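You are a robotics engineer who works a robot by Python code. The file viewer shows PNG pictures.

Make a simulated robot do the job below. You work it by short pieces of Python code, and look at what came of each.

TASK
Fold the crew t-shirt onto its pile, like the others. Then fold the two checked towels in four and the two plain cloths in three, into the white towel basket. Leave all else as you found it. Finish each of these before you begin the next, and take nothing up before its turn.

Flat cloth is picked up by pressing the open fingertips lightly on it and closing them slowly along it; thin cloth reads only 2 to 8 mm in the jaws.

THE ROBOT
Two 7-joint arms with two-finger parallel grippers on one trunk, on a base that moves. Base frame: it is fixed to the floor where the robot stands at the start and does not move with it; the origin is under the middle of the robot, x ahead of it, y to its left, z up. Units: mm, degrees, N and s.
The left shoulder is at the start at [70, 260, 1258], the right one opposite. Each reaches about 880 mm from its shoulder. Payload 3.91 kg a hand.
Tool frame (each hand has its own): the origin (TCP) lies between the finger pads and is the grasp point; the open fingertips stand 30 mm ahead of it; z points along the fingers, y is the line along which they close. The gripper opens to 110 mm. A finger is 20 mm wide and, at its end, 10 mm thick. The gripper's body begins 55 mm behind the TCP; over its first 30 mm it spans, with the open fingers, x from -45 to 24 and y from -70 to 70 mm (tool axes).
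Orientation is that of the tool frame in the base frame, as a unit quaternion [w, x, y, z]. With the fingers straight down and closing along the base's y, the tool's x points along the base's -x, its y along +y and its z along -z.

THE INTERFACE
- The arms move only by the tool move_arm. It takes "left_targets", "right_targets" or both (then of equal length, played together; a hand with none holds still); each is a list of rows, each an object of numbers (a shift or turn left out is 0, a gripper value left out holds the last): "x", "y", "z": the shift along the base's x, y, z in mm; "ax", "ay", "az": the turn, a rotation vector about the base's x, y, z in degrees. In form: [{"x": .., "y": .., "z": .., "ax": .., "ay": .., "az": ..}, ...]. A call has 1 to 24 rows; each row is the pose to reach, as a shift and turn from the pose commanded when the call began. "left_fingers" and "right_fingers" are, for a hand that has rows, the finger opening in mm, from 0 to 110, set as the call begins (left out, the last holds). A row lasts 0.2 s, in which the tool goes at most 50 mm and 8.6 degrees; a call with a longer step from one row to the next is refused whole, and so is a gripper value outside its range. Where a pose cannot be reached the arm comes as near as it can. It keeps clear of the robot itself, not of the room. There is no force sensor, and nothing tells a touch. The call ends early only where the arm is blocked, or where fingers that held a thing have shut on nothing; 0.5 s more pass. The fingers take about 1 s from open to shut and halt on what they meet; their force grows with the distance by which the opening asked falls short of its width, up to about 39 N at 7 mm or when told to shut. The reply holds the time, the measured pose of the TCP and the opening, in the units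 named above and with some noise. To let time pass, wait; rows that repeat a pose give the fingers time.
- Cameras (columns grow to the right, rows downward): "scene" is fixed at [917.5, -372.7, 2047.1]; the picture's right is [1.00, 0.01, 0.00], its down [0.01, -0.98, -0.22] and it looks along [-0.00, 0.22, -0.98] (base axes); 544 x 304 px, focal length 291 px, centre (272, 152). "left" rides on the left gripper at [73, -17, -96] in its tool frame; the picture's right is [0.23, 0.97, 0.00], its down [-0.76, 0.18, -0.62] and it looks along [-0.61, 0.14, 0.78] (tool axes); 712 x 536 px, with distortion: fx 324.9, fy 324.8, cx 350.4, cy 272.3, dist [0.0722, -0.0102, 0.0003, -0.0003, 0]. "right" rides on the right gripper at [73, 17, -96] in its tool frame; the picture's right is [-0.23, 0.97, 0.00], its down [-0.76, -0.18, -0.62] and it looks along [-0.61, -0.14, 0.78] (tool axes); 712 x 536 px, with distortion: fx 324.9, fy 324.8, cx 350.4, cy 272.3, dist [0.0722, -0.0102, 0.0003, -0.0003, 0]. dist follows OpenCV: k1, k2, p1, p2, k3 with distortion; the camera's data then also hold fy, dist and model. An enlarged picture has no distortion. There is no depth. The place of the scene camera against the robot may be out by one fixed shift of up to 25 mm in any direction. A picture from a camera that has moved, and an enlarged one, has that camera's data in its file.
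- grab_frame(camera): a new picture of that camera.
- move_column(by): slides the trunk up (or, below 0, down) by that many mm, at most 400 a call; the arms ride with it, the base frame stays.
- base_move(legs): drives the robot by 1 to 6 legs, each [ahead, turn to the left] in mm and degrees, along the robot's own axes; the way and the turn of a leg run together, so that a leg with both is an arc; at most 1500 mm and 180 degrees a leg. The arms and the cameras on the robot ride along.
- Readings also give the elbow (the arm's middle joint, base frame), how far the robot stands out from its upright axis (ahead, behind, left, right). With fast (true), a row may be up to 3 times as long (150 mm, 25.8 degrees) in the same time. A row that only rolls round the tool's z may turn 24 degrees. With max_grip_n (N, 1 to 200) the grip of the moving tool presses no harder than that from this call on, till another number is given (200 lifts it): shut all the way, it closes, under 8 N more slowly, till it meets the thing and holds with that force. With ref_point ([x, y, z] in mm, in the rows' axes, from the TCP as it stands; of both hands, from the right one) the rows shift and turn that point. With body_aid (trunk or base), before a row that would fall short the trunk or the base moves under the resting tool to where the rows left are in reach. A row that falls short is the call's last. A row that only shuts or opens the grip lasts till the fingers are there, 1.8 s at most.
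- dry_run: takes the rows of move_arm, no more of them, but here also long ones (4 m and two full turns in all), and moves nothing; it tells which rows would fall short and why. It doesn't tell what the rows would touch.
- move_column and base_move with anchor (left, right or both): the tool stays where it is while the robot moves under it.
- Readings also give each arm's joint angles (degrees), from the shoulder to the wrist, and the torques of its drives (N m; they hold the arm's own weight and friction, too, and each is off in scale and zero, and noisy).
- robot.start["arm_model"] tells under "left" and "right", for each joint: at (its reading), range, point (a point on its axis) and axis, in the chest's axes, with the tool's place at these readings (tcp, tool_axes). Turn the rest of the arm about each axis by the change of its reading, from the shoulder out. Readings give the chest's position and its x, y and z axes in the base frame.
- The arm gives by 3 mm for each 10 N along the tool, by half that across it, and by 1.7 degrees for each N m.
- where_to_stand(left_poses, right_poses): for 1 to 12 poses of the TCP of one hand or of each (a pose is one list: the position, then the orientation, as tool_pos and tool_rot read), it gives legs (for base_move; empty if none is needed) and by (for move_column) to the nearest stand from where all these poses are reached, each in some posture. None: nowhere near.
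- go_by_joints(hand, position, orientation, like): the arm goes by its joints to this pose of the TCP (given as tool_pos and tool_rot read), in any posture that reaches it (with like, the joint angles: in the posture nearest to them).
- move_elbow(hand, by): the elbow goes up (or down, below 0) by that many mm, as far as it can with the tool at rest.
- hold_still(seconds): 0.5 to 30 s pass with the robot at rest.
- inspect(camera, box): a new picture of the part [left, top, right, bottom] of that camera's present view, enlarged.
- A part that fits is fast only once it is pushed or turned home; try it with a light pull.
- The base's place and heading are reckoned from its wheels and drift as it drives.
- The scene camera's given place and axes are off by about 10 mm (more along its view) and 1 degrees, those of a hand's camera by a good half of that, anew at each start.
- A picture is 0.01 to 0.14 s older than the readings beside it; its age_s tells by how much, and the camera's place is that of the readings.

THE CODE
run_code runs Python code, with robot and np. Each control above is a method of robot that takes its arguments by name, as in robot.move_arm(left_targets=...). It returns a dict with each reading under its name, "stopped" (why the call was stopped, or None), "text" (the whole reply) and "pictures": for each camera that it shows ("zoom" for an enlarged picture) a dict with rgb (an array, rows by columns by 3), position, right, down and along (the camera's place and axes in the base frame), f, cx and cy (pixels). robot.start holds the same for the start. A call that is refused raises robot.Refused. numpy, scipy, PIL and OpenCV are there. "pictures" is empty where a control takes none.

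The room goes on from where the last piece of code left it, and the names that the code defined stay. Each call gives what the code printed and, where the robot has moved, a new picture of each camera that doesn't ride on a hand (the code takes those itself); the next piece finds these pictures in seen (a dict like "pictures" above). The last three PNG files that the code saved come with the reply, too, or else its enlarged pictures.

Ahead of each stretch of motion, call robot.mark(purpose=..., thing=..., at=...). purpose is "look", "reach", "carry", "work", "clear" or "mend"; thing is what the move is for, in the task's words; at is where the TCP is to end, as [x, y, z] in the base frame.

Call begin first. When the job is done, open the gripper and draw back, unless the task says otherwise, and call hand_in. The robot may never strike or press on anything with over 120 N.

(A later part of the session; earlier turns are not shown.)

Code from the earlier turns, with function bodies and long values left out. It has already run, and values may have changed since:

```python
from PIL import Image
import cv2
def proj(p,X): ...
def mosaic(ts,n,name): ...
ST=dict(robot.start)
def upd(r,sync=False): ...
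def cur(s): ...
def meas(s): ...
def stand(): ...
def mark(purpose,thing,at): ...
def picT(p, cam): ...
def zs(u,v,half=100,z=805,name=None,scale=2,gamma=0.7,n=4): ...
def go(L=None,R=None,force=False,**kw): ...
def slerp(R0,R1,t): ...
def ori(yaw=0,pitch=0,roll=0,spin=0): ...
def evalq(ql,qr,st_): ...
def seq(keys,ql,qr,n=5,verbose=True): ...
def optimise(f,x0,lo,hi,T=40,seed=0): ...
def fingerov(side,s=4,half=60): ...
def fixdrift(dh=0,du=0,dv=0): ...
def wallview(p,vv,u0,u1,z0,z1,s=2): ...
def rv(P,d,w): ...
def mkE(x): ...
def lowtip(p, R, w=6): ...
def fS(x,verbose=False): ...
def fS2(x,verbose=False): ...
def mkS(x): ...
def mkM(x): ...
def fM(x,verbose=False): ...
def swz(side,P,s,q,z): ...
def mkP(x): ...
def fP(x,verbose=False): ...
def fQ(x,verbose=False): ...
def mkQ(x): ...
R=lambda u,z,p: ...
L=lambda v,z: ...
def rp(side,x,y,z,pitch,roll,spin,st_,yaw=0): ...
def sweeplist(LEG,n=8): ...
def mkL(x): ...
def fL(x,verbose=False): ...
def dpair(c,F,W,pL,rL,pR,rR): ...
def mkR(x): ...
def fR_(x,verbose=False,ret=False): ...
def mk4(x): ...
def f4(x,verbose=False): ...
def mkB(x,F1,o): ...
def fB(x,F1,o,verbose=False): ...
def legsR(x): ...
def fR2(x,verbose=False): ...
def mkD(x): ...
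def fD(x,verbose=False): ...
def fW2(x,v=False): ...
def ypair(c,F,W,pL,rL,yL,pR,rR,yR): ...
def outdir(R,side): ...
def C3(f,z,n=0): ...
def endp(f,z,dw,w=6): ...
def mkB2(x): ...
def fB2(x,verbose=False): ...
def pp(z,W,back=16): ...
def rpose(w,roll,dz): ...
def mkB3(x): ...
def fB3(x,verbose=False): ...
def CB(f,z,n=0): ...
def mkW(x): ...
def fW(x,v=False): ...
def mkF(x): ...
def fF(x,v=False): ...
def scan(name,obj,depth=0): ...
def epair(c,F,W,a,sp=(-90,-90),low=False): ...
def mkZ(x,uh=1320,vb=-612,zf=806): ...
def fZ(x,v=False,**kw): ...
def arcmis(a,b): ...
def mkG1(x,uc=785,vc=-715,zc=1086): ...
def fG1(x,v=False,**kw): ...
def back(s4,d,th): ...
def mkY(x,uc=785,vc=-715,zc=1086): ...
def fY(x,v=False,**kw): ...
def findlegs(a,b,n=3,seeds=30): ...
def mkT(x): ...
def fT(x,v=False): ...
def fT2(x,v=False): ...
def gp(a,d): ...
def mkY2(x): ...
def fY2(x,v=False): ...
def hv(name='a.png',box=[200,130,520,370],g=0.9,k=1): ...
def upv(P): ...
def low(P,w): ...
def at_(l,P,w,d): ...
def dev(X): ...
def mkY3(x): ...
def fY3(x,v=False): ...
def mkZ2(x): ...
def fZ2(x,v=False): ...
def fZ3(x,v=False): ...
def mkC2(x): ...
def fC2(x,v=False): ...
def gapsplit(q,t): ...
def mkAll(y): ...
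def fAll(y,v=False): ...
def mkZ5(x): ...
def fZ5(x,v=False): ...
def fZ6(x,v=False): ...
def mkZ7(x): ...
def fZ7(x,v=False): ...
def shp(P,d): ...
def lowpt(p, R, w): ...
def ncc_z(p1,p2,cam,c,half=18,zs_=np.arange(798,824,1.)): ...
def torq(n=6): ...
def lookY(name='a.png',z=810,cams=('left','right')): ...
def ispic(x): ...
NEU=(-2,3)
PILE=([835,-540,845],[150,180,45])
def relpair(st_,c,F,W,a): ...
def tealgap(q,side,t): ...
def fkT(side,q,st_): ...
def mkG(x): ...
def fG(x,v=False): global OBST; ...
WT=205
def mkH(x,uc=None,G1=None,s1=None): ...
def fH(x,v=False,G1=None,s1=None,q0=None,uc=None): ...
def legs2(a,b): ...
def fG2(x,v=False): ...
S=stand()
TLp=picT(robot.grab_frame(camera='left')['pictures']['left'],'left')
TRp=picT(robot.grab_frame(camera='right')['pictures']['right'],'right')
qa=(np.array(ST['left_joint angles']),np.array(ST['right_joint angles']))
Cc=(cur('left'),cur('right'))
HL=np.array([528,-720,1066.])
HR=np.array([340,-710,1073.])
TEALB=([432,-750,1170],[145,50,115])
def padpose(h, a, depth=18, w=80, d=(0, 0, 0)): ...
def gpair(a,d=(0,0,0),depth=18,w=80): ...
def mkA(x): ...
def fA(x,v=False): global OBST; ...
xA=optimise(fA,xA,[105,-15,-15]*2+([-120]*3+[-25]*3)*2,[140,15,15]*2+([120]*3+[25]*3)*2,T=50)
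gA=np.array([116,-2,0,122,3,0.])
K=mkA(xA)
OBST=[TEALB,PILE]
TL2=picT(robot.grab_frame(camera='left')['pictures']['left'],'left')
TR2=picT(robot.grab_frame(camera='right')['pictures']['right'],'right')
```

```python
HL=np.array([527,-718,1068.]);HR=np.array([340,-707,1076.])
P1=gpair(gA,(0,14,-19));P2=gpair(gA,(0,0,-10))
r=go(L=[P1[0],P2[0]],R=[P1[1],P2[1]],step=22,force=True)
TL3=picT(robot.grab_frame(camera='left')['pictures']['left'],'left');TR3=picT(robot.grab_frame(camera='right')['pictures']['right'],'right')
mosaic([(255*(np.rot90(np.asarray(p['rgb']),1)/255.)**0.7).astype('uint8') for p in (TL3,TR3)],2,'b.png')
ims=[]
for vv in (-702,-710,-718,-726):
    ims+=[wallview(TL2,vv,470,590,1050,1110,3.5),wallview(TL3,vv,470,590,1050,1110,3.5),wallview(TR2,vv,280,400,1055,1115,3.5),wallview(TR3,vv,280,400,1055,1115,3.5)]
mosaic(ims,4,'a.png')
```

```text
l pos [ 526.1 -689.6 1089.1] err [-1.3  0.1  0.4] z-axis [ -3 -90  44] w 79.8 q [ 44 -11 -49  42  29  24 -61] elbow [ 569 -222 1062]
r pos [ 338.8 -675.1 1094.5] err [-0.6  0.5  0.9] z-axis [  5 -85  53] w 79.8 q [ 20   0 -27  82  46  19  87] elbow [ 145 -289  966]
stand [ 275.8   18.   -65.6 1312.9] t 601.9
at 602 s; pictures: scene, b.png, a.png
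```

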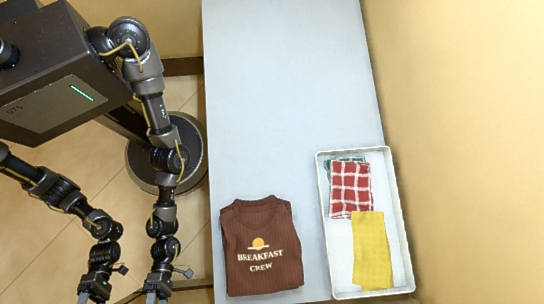

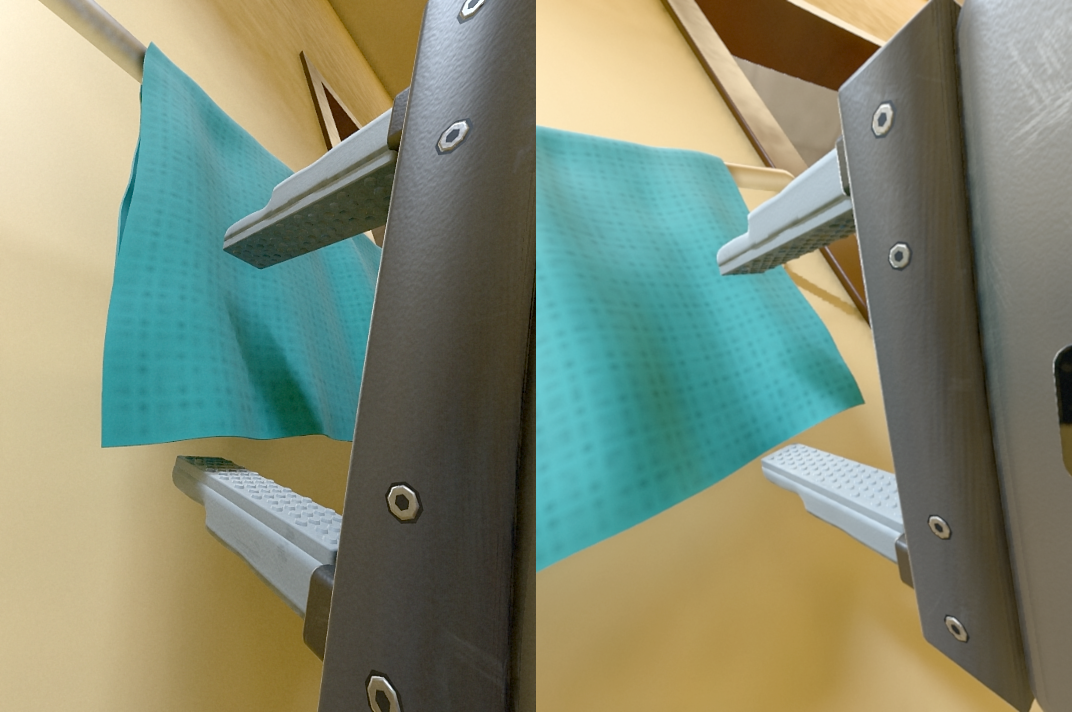

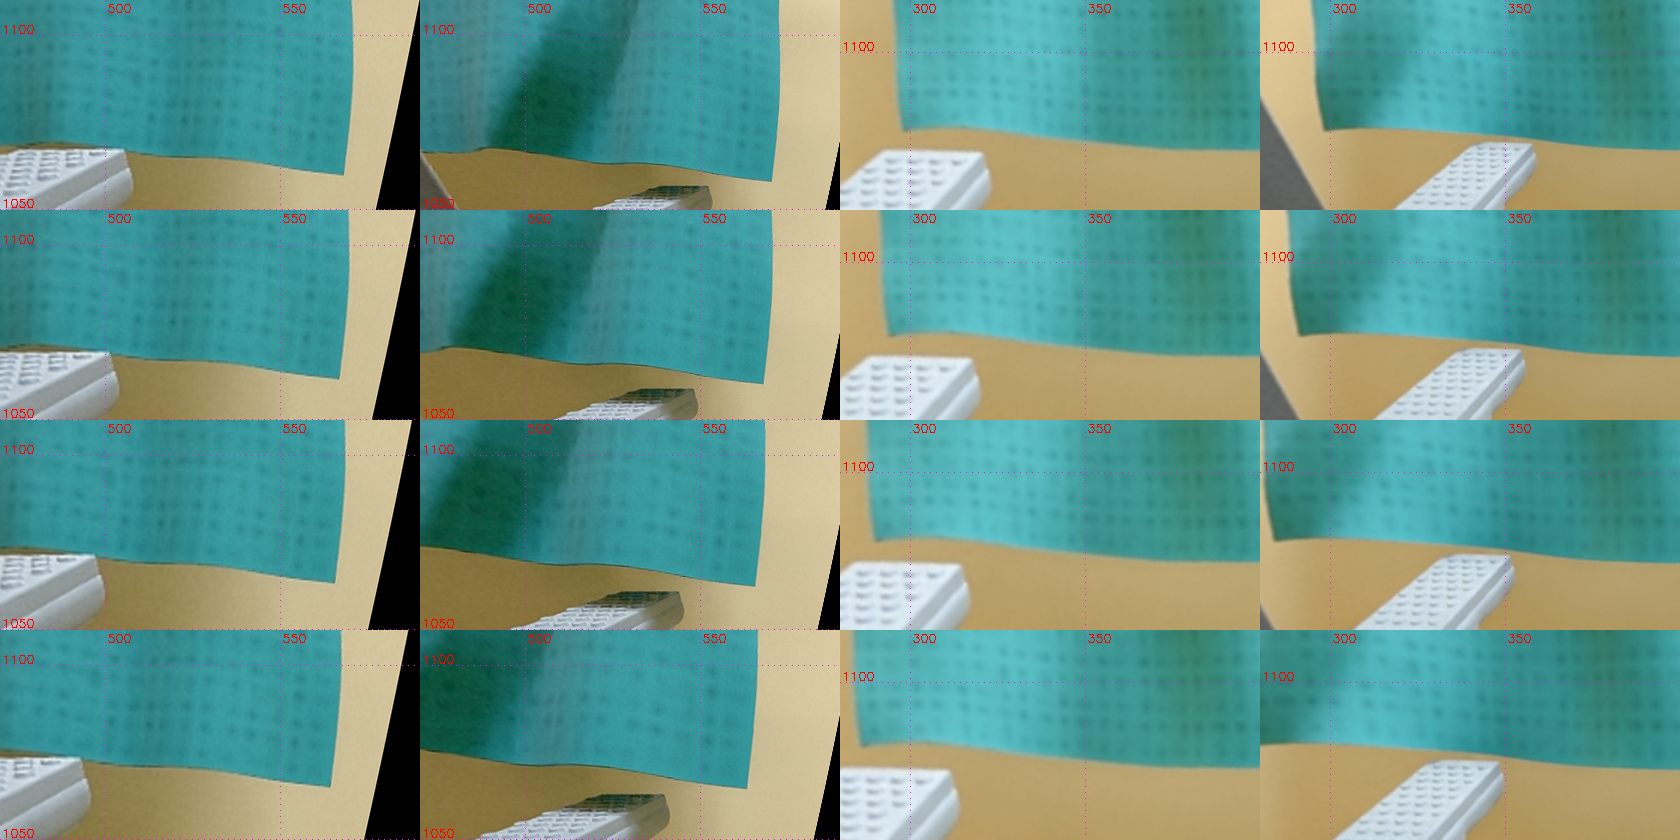

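```python
def wpatch(p,vv,u0,u1,z0,z1,s=4):
    W=int((u1-u0)*s);H=int((z1-z0)*s);U,Z=np.meshgrid(u0+(np.arange(W)+.5)/s,z1-(np.arange(H)+.5)/s)
    uv=proj(p,np.stack([U.ravel(),np.full(U.size,vv),Z.ravel()],1)).astype('float32')
    g=np.asarray(p['rgb']).astype('float32')[:,:,1]
    return cv2.remap(g,uv[:,0].reshape(H,W),uv[:,1].reshape(H,W),cv2.INTER_CUBIC)
def nccv(p1,p2,u,z,h=11):
    vs=np.arange(-735,-690,1.);o=[]
    for vv in vs:
        a,b=[np.log(wpatch(p,vv,u-h,u+h,z-h,z+h)+5) for p in (p1,p2)]
        a=cv2.GaussianBlur(a,(0,0),2.5)-cv2.GaussianBlur(a,(0,0),9);b=cv2.GaussianBlur(b,(0,0),2.5)-cv2.GaussianBlur(b,(0,0),9)
        o.append((a*b).sum()/np.sqrt((a*a).sum()*(b*b).sum()))
    i=np.argsort(o)[::-1];return [(int(vs[k]),round(float(o[k]),2)) for k in i[:4]]
for u in (515,530,545): print(u,nccv(TL2,TL3,u,1083),nccv(TL2,TL3,u,1105))
for u in (325,340,355): print(u,nccv(TR2,TR3,u,1091),nccv(TR2,TR3,u,1112))
for s in ('left','right'):
    p,R_=meas(s);y=R_[:,1]*(1 if R_[2,1]<0 else -1);print(s,'lower tip',p+30*R_[:,2]+40*y,'upper tip',p+30*R_[:,2]-40*y)
```

```text
515 [(-721, 0.4), (-722, 0.39), (-733, 0.35), (-720, 0.35)] [(-714, 0.49), (-713, 0.48), (-715, 0.4), (-712, 0.37)]
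530 [(-710, 0.58), (-711, 0.57), (-734, 0.49), (-733, 0.48)] [(-712, 0.4), (-713, 0.38), (-711, 0.35), (-710, 0.29)]
545 [(-711, 0.69), (-712, 0.68), (-713, 0.66), (-710, 0.65)] [(-711, 0.76), (-712, 0.76), (-713, 0.68), (-710, 0.68)]
325 [(-710, 0.77), (-711, 0.76), (-709, 0.74), (-712, 0.73)] [(-705, 0.72), (-706, 0.71), (-704, 0.69), (-707, 0.68)]
340 [(-720, 0.75), (-719, 0.74), (-721, 0.74), (-722, 0.72)] [(-715, 0.79), (-716, 0.78), (-714, 0.77), (-717, 0.76)]
355 [(-722, 0.81), (-723, 0.81), (-721, 0.81), (-720, 0.79)] [(-717, 0.88), (-718, 0.88), (-716, 0.87), (-719, 0.86)]
left lower tip [ 525.  -734.  1066.3] upper tip [ 525.  -699.  1138.2]
right lower tip [ 340.2 -721.8 1076.5] upper tip [ 340.4 -679.2 1144.3]
at 602 s; pictures: none, as the robot has not moved
```

```python
HL=np.array([527,-712,1067.]);HR=np.array([341,-720,1078.])
P=gpair(gA,(0,0,-12),depth=19)
r=go(L=[P[0]],R=[P[1]],step=12,force=True,quiet=True)
Pa=gpair(gA,(0,0,-5),19,54);Pb=gpair(gA,(0,1,2),19,54);Pc=gpair(gA,(0,18,9),19,54)
r=go(L=[Pa[0],Pb[0],Pc[0]],R=[Pa[1],Pb[1],Pc[1]],lf=54,rf=54,step=10,force=True)
hv('a.png',box=[130,110,560,420],g=0.7)
```

```text
l pos [ 526.7 -671.1 1096. ] err [-0.7  1.2  0.6] z-axis [ -3 -90  43] w 55.9 q [ 41  -7 -52  53  29  18 -62] elbow [ 588 -203 1044]
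r pos [ 339.6 -677.1 1104.9] err [-0.8  1.2  0.8] z-axis [  5 -85  53] w 55.7 q [ 20   0 -26  84  46  17  86] elbow [ 145 -291  967]
stand [ 275.8   18.   -65.6 1312.9] t 604.5
at 605 s; pictures: scene, a.png
```

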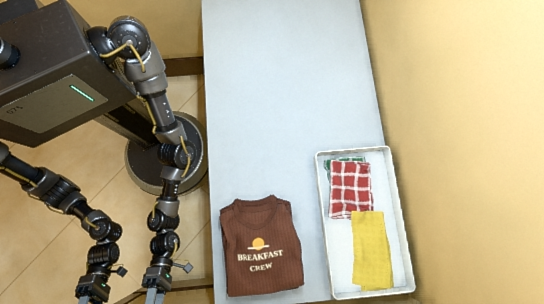

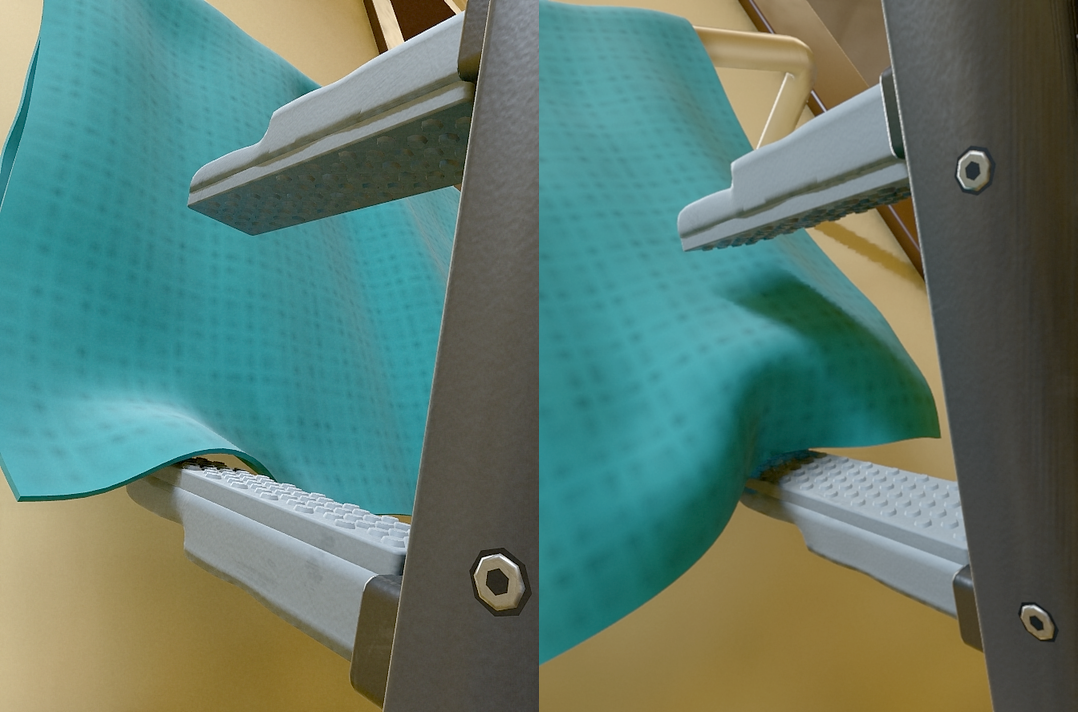

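```python
Lc1=padpose(HL,gA[:3],19,30,(0,18,11));Lc2=padpose(HL,gA[:3],19,2,(0,18,12))
Rd1=padpose(HR,gA[3:],19,54,(0,12,-10));Rd2=padpose(HR,gA[3:],19,54,(0,-2,-11))
r=go(L=[Lc1,Lc2],R=[Rd1,Rd2],lf=0,step=14,force=True,max_grip_n=25)
hv('a.png',box=[130,110,560,420],g=0.7)
TR4=picT(robot.grab_frame(camera='right')['pictures']['right'],'right')
```

```text
l pos [ 526.7 -682.5 1075.6] err [-0.7  1.2  0.5] z-axis [ -3 -90  44] w 12.9 q [ 42 -11 -49  42  29  25 -61] elbow [ 568 -216 1056]
r pos [ 339.5 -697.6 1084.1] err [-0.9  0.8  0. ] z-axis [  5 -85  53] w 55.7 q [ 23   0 -25  76  46  21  91] elbow [ 153 -303  974]
stand [ 275.8   18.   -65.6 1312.7] t 607.1
at 608 s; pictures: scene, a.png
```

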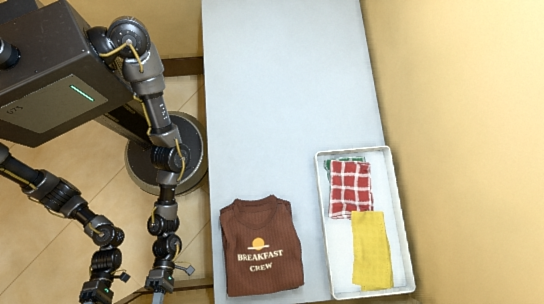

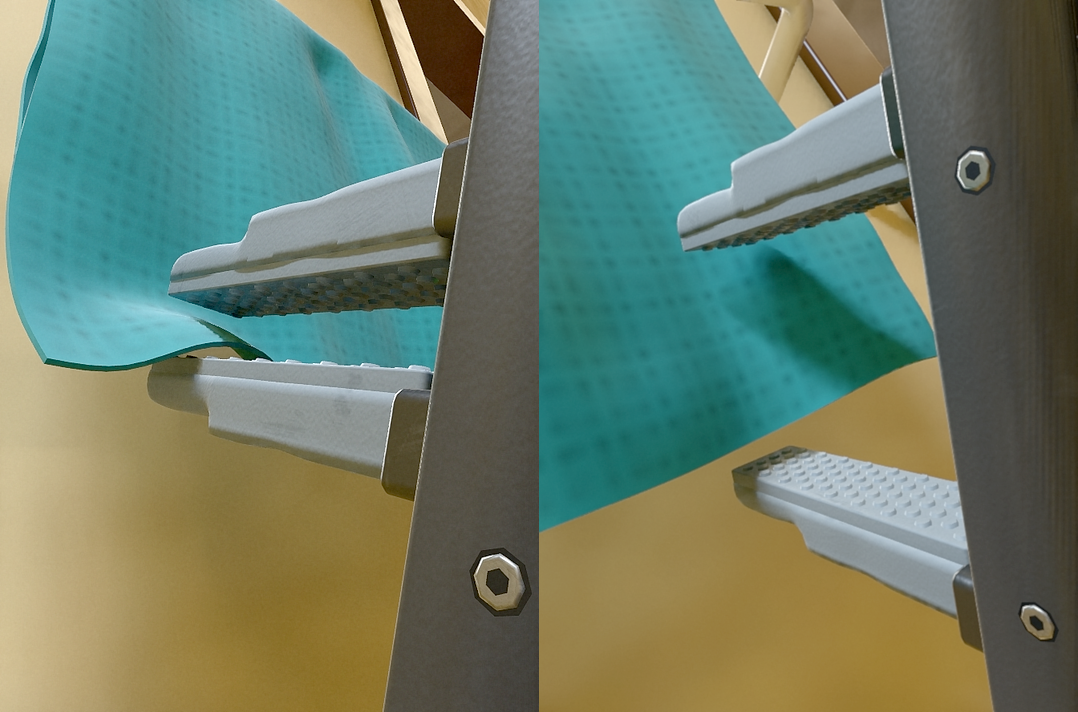

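```python
upd(robot.grab_frame(camera='scene'));print(ST['left_width'],ST['right_width'])
TR4=picT(robot.grab_frame(camera='right')['pictures']['right'],'right')
for u in (325,340,355): print(u,nccv(TR2,TR4,u,1091),nccv(TR3,TR4,u,1091))
mosaic([wallview(p,vv,280,400,1055,1125,3.5) for vv in (-705,-713,-721,-729) for p in (TR2,TR3,TR4)],3,'a.png')
hv('b.png',box=[200,130,520,370],g=0.7)
```

```text
12.9 55.7
325 [(-704, 0.17), (-703, 0.16), (-735, 0.14), (-705, 0.13)] [(-735, 0.04), (-734, 0.01), (-733, -0.04), (-732, -0.1)]
340 [(-734, 0.57), (-733, 0.57), (-735, 0.55), (-732, 0.54)] [(-735, 0.37), (-734, 0.31), (-698, 0.27), (-699, 0.26)]
355 [(-728, 0.5), (-729, 0.5), (-730, 0.48), (-727, 0.48)] [(-735, 0.63), (-734, 0.6), (-733, 0.56), (-732, 0.51)]
at 609 s; pictures: a.png, b.png
```

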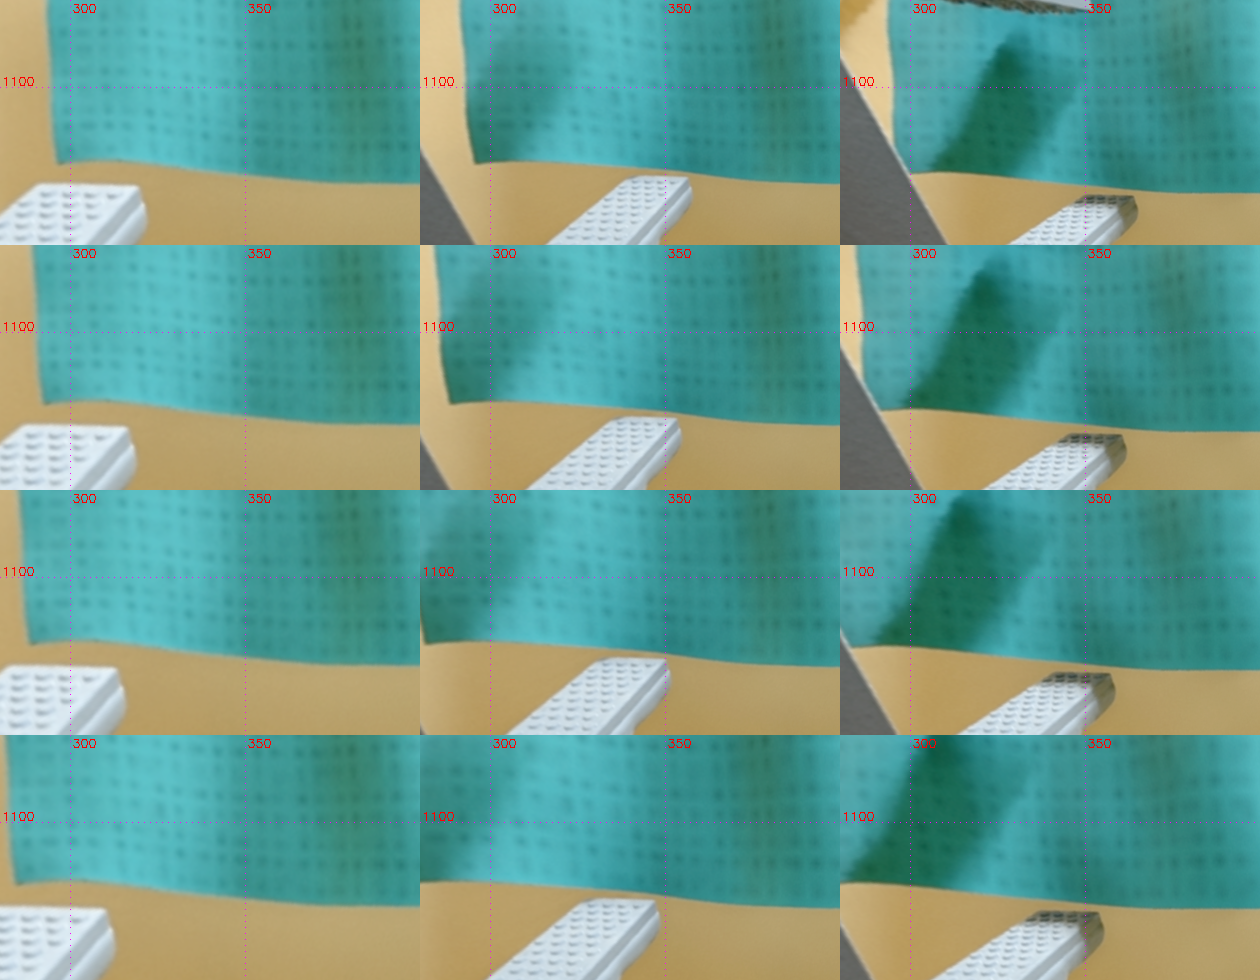

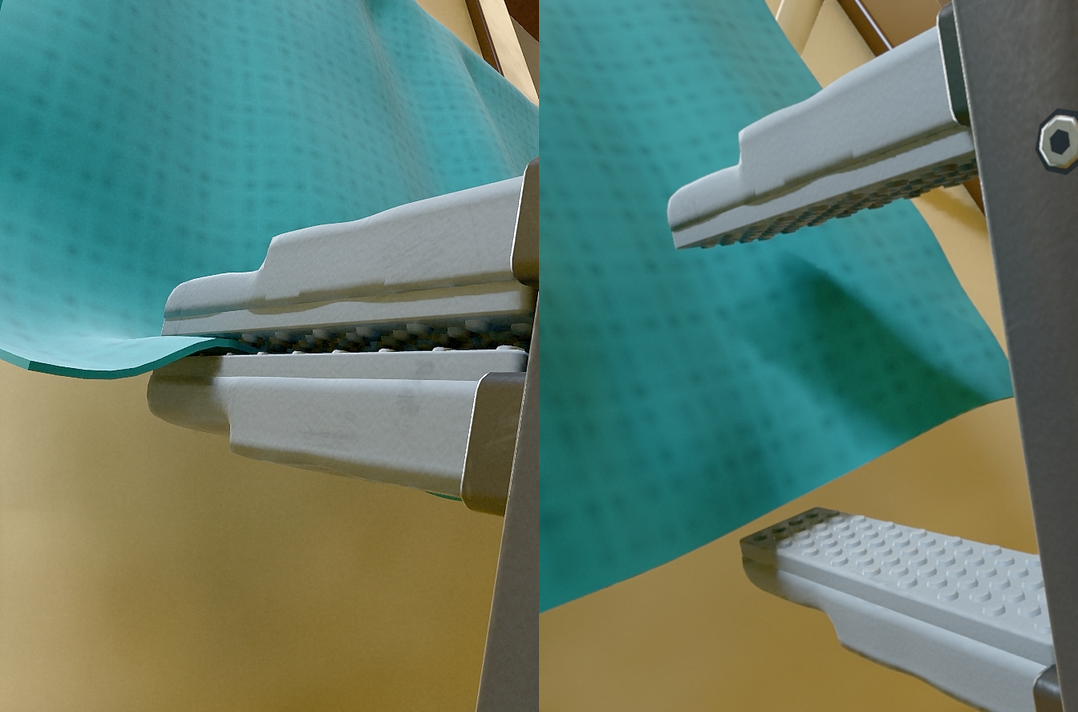

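```python
HR=np.array([341,-727,1079.])
pp=lambda d,w=76: padpose(HR,gA[3:],22,w,d)
r=go(R=[pp((0,3,-11)),pp((0,0,-8)),pp((0,1,0)),pp((0,12,2)),pp((0,34,4))],rf=76,step=10,force=True)
hv('a.png',box=[130,110,560,420],g=0.7)
```

```text
l pos [ 526.5 -683.  1075.4] err [-0.9  0.7  0.3] z-axis [ -4 -90  43] w 1.8 q [ 43 -11 -49  42  29  25 -61] elbow [ 567 -216 1056]
r pos [ 339.9 -665.5 1112.2] err [-0.7  0.6  1.2] z-axis [  5 -85  53] w 75.7 q [ 19   1 -28  87  47  16  84] elbow [ 142 -286  964]
stand [ 275.8   18.   -65.6 1312.7] t 611.6
at 612 s; pictures: scene, a.png
```

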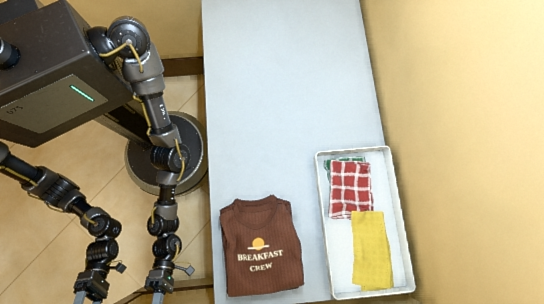

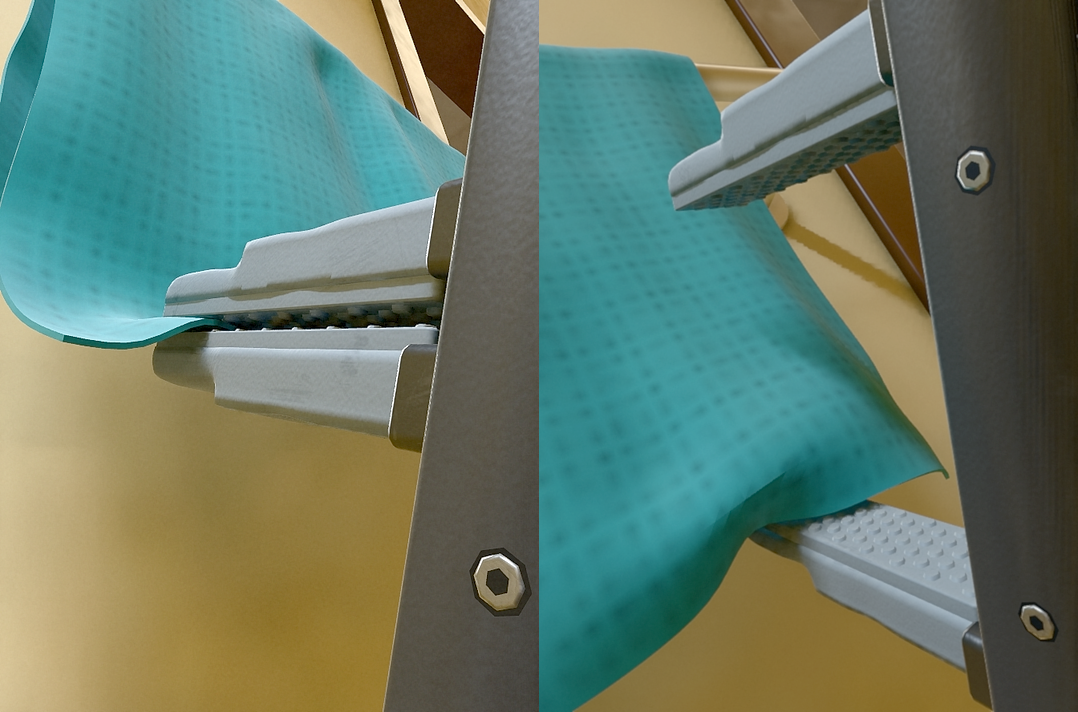

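```python
p=robot.inspect(camera='right',box=[330,130,530,400])['pictures']['zoom']
Image.fromarray((255*(np.rot90(np.asarray(p['rgb']),1)/255.)**0.6).astype('uint8')).resize((1100,815)).save('a.png')
pl=robot.grab_frame(camera='left')['pictures']['left'];plt_=picT(pl,'left')
m=meas('right');print(proj(plt_,m[0]))
Image.fromarray((255*(np.rot90(np.asarray(pl['rgb']),1)/255.)**0.6).astype('uint8')).save('b.png')
Image.fromarray(zs(400,-670,half=120,z=1090,scale=2)).save('c.png')
```

```text
[[350.8 478.3]]
at 612 s; pictures: a.png, b.png, c.png
```

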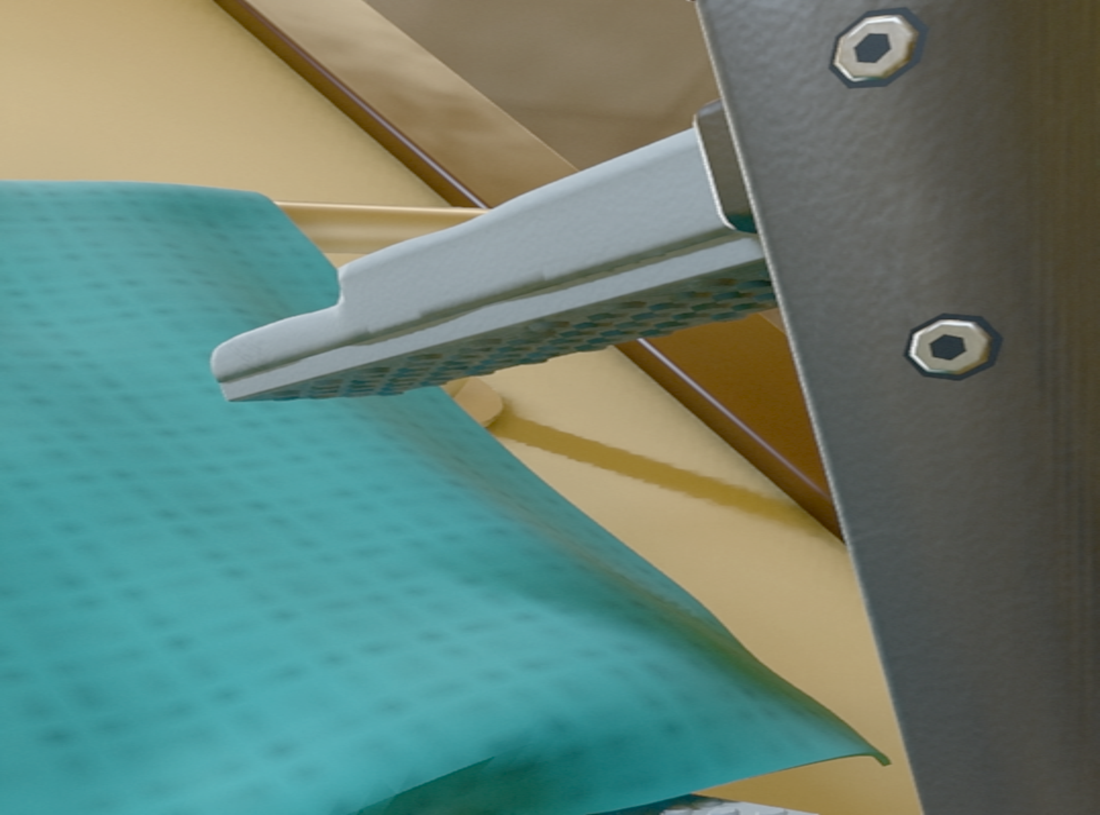

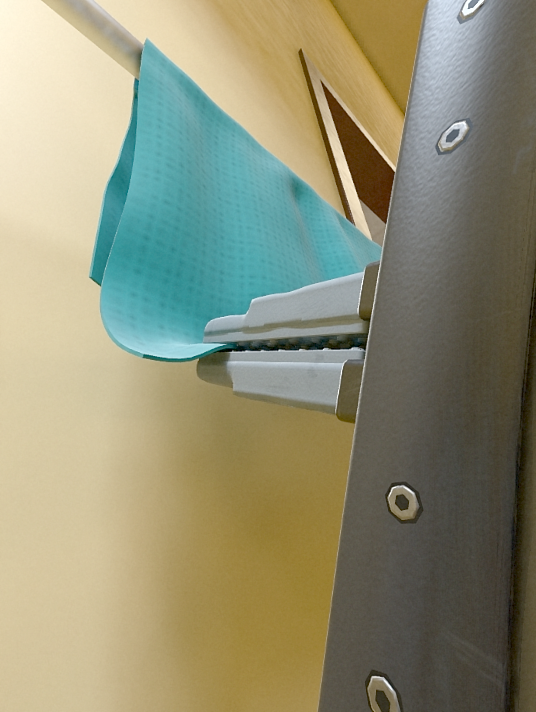

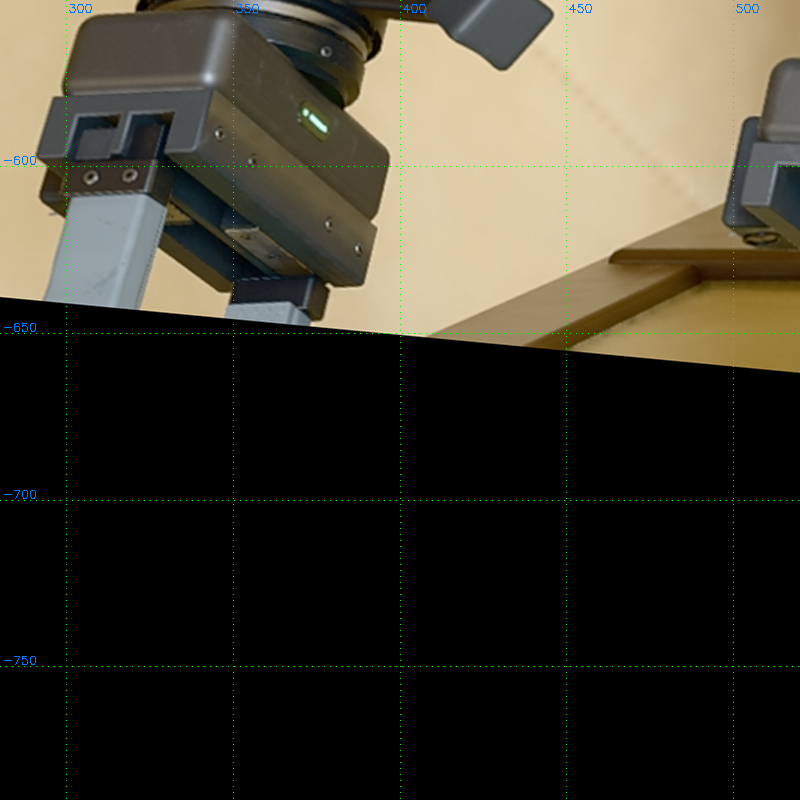

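```python
def rz(name='a.png',cam='right',box=[170,150,350,390]):
    p=robot.inspect(camera=cam,box=box)['pictures']['zoom']
    Image.fromarray((255*(np.rot90(np.asarray(p['rgb']),1)/255.)**0.6).astype('uint8')).resize((1100,825)).save(name)
rz()
```

```text
at 612 s; pictures: a.png
```

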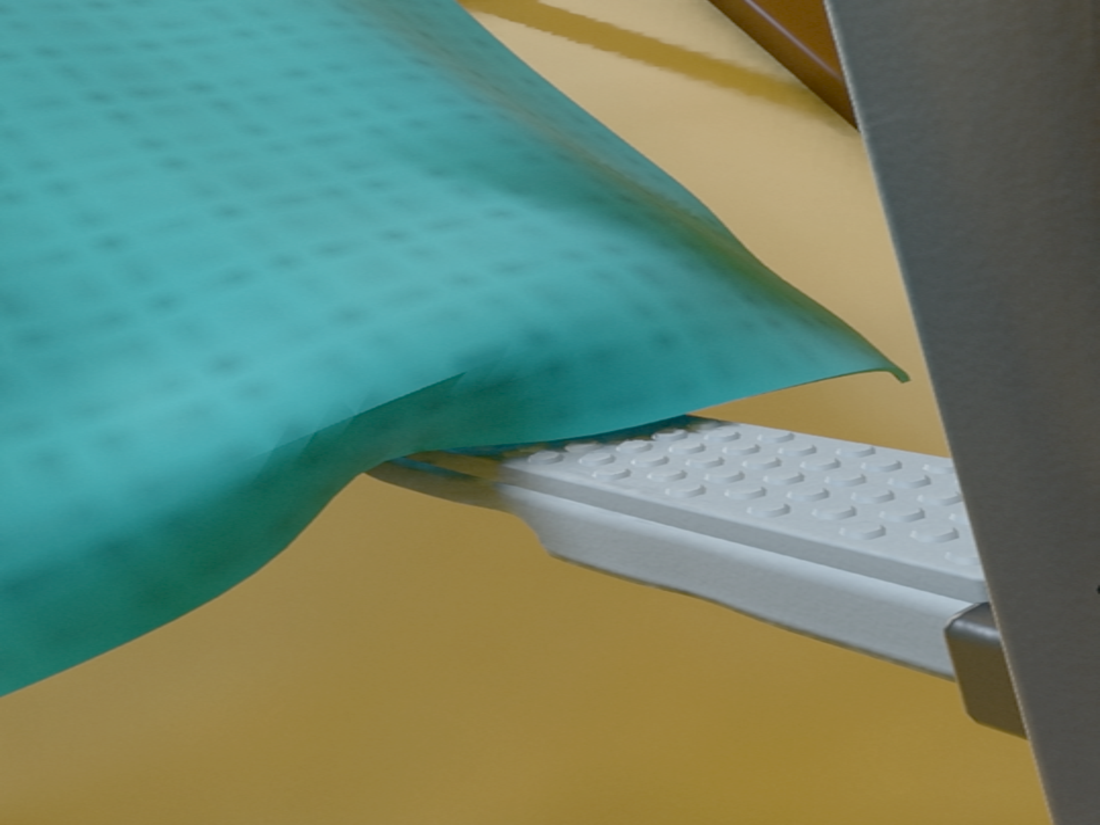

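```python
qa=(np.array(ST['left_joint angles']),np.array(ST['right_joint angles']));OBST=[PILE]
for pt in (135,142,148,155):
    a=[pt,3,0];P0=padpose([339,-727,1079],a,20,60,(0,10,-22));P1=padpose([339,-735,1079],a,20,50,(0,0,0));P2=padpose([339,-720,1079],a,20,2,(0,0,0))
    c,out=seq([(S,cur('left'),cur('right')),(S,cur('left'),P0),(S,cur('left'),P1),(S,cur('left'),P2)],*qa,n=4,verbose=False)
    print(pt,round(c,1),[np.round(o[1]).tolist() for o in out[1:]],{k:int(v) for k,v in evalq(*out[2],S).items()})
```

```text
135 0.0 [[26.0, -3.0, -21.0, 60.0, 48.0, 44.0, 98.0], [28.0, -3.0, -21.0, 59.0, 47.0, 42.0, 98.0], [29.0, -4.0, -18.0, 54.0, 47.0, 46.0, 99.0]] {'gap': 59, 'trunk': 28, 'cam': 88, 'room': 66, 'lim': 12, 'j4': 41}
142 0.0 [[29.0, -6.0, -15.0, 50.0, 48.0, 58.0, 102.0], [32.0, -5.0, -15.0, 48.0, 47.0, 57.0, 101.0], [34.0, -7.0, -11.0, 42.0, 46.0, 62.0, 102.0]] {'gap': 59, 'trunk': 28, 'cam': 76, 'room': 69, 'lim': 12, 'j4': 41}
148 3.6 [[33.0, -9.0, -6.0, 39.0, 45.0, 73.0, 103.0], [37.0, -8.0, -6.0, 37.0, 44.0, 72.0, 102.0], [39.0, -8.0, -1.0, 31.0, 40.0, 78.0, 100.0]] {'gap': 60, 'trunk': 28, 'cam': 62, 'room': 71, 'lim': 12, 'j4': 37}
155 64.1 [[40.0, -9.0, 4.0, 26.0, 35.0, 91.0, 96.0], [43.0, -8.0, 5.0, 23.0, 33.0, 90.0, 95.0], [47.0, -6.0, 8.0, 13.0, 20.0, 96.0, 84.0]] {'gap': 63, 'trunk': 28, 'cam': 49, 'room': 68, 'lim': 12, 'j4': 23}
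at 612 s; pictures: none, as the robot has not moved
```

```python
aR=[144,3,0]
mark('mend','teal plain cloth',padpose([336,-745,1095],aR,0,50)[0])
Q1=padpose([340,-722,1070],[132,3,0],0,70);Q2=padpose([337,-752,1069],aR,0,64)
r=go(R=[Q1],rf=64,step=14,force=True,quiet=True)
TR5=picT(robot.grab_frame(camera='right')['pictures']['right'],'right')
r=go(R=[Q2],step=14,force=True)
TR6=picT(robot.grab_frame(camera='right')['pictures']['right'],'right')
for u in (315,325,337,350): print(u,nccv(TR5,TR6,u,1090,10))
mosaic([wallview(p,vv,280,400,1055,1125,3.5) for vv in (-710,-720,-730,-740) for p in (TR2,TR5,TR6)],3,'a.png')
hv('b.png',box=[130,110,560,420],g=0.7)
```

```text
l pos [ 526.7 -683.5 1074.8] err [-0.7  0.2 -0.3] z-axis [ -3 -90  43] w 1.8 q [ 43 -11 -49  42  29  25 -61] elbow [ 568 -216 1055]
r pos [ 335.2 -708.1 1064. ] err [-0.2  0.4  0.4] z-axis [  5 -59  81] w 64.4 q [ 35  -7  -8  38  47  68 105] elbow [ 216 -348 1021]
stand [ 275.7   18.1  -65.6 1312.3] t 614.2
315 [(-705, 0.26), (-704, 0.22), (-728, 0.22), (-729, 0.21)]
325 [(-698, 0.5), (-697, 0.38), (-699, 0.35), (-731, 0.28)]
337 [(-721, 0.78), (-720, 0.73), (-722, 0.7), (-719, 0.59)]
350 [(-720, 0.72), (-721, 0.7), (-722, 0.65), (-719, 0.63)]
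at 614 s; pictures: scene, a.png, b.png
```

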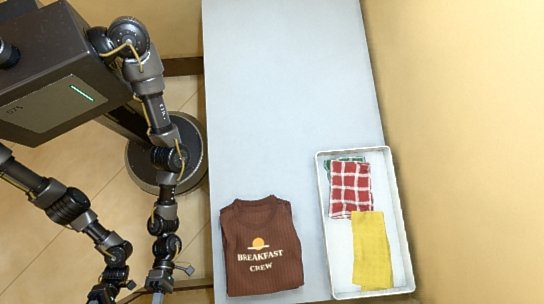

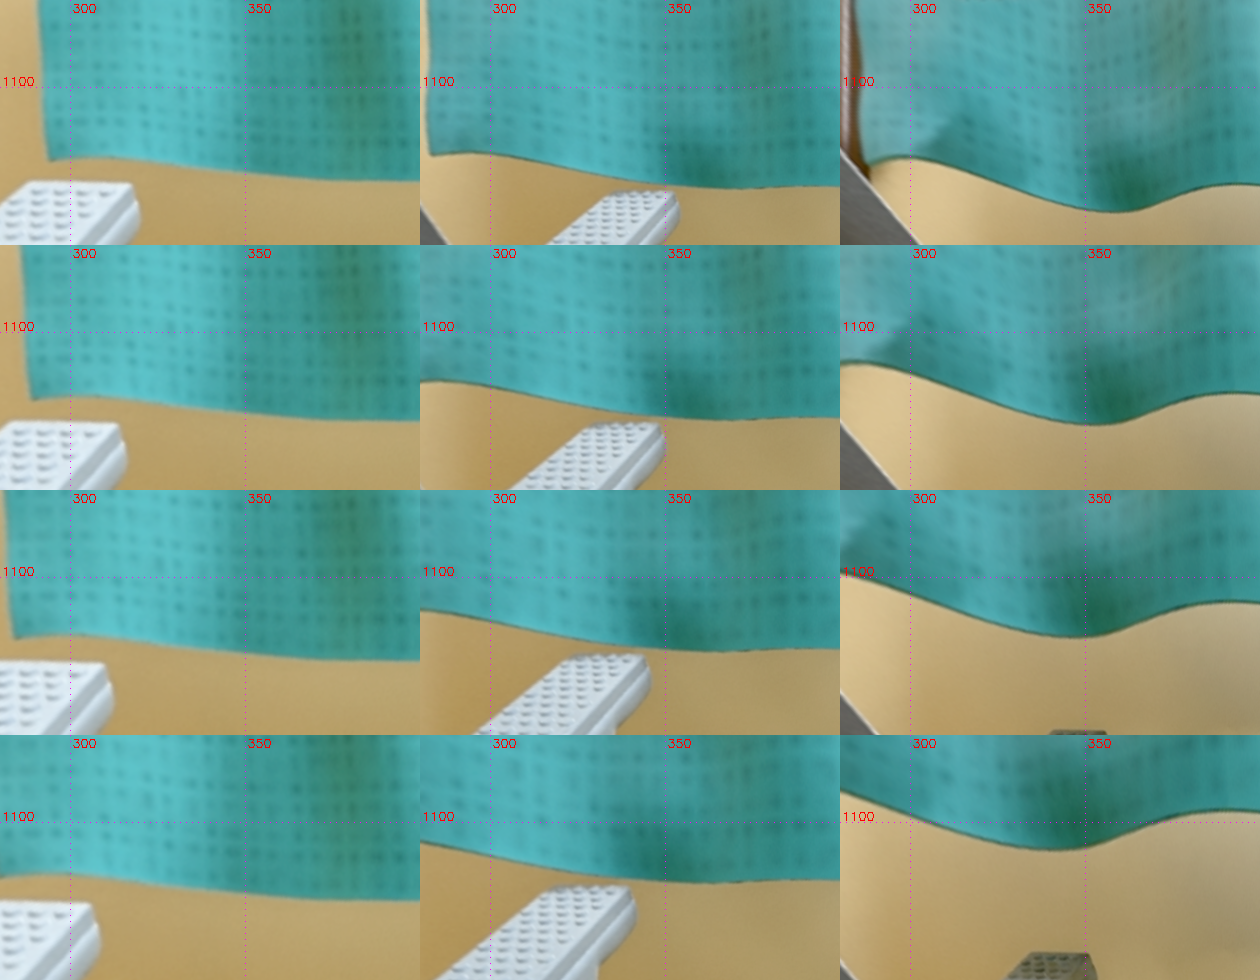

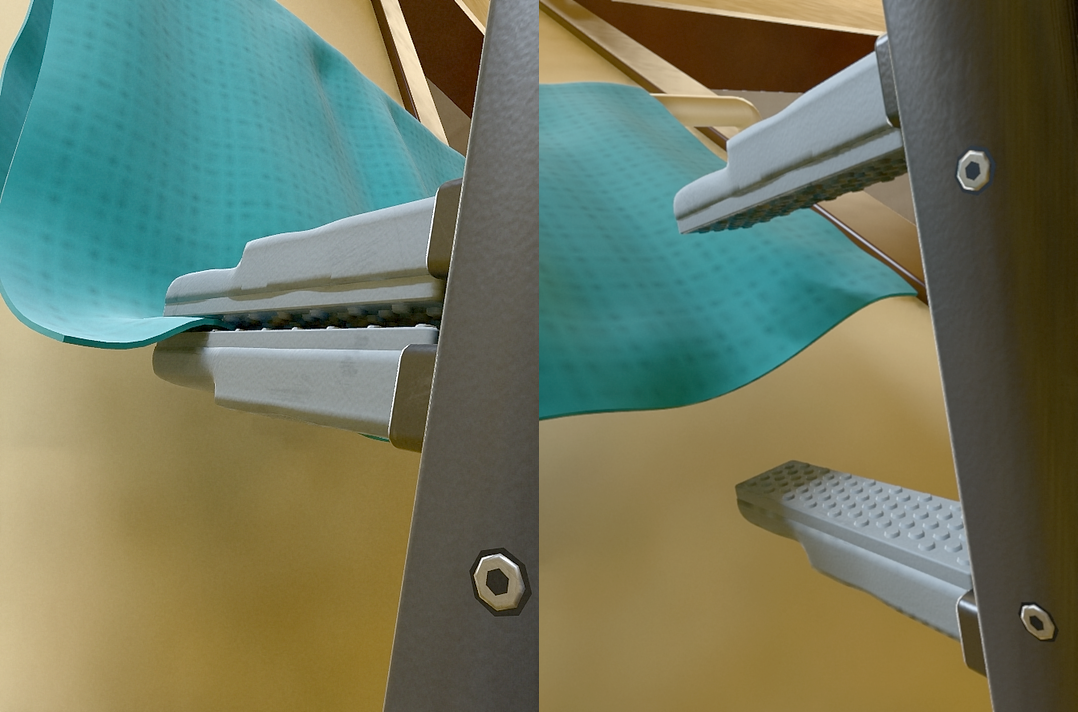

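```python
HR=np.array([336,-721,1076.])
mark('reach','teal plain cloth',padpose(HR,aR,19,2)[0])
Q3=padpose(HR,aR,19,52,(0,-9,-2));Q4=padpose(HR,aR,19,34,(0,0,0));Q5=padpose(HR,aR,19,34,(0,8,0.5))
r=go(R=[Q3],step=12,force=True,quiet=True)
r=go(R=[Q4,Q5],rf=34,step=7,force=True)
hv('b.png',box=[170,130,520,400],g=0.7)
```

```text
l pos [ 526.6 -683.1 1075.4] err [-0.7  0.6  0.3] z-axis [ -4 -90  43] w 1.8 q [ 43 -11 -49  42  29  25 -61] elbow [ 568 -216 1056]
r pos [ 334.7 -692.3 1079.2] err [-0.7  0.5  1.6] z-axis [  5 -59  81] w 34.5 q [ 30  -5 -16  49  50  59 104] elbow [ 197 -333 1003]
stand [ 275.8   18.   -65.6 1312.5] t 616.8
at 617 s; pictures: scene, b.png
```

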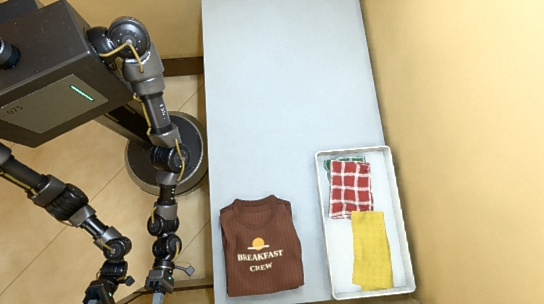

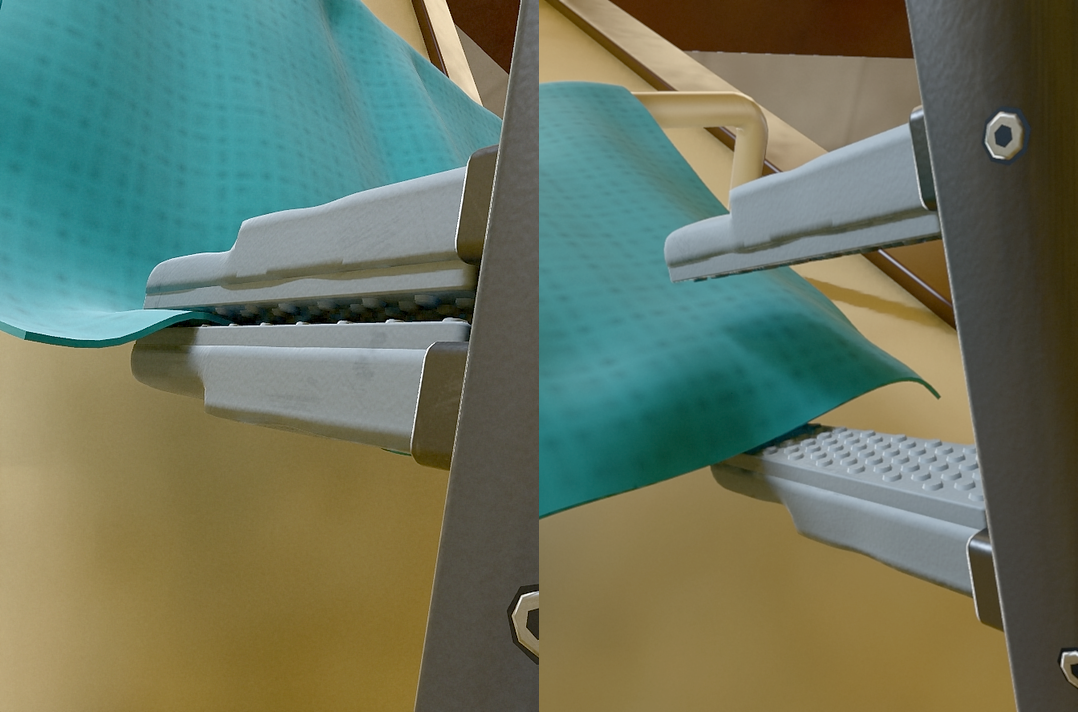

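```python
rz(box=[230,150,410,390])
TR7=picT(robot.grab_frame(camera='right')['pictures']['right'],'right')
im=(255*(np.asarray(TR7['rgb'])/255.)**0.6).astype('uint8').copy();im=cv2.resize(im,None,fx=3,fy=3,interpolation=cv2.INTER_CUBIC)
p,R_=meas('right');y=R_[:,1]*(1 if R_[2,1]<0 else -1);w=ST['right_width']/2
for dep in (0,10,20,30):
    uv=proj(TR7,[p+(30-dep)*R_[:,2]+w*y+x*R_[:,0] for x in (-10,10)])*3+1
    cv2.line(im,tuple(np.round(uv[0]).astype(int).tolist()),tuple(np.round(uv[1]).astype(int).tolist()),(255,0,0),1)
Image.fromarray(np.rot90(im[450:1170,690:1230],1)).resize((1080,810)).save('b.png')
```

```text
at 618 s; pictures: a.png, b.png
```

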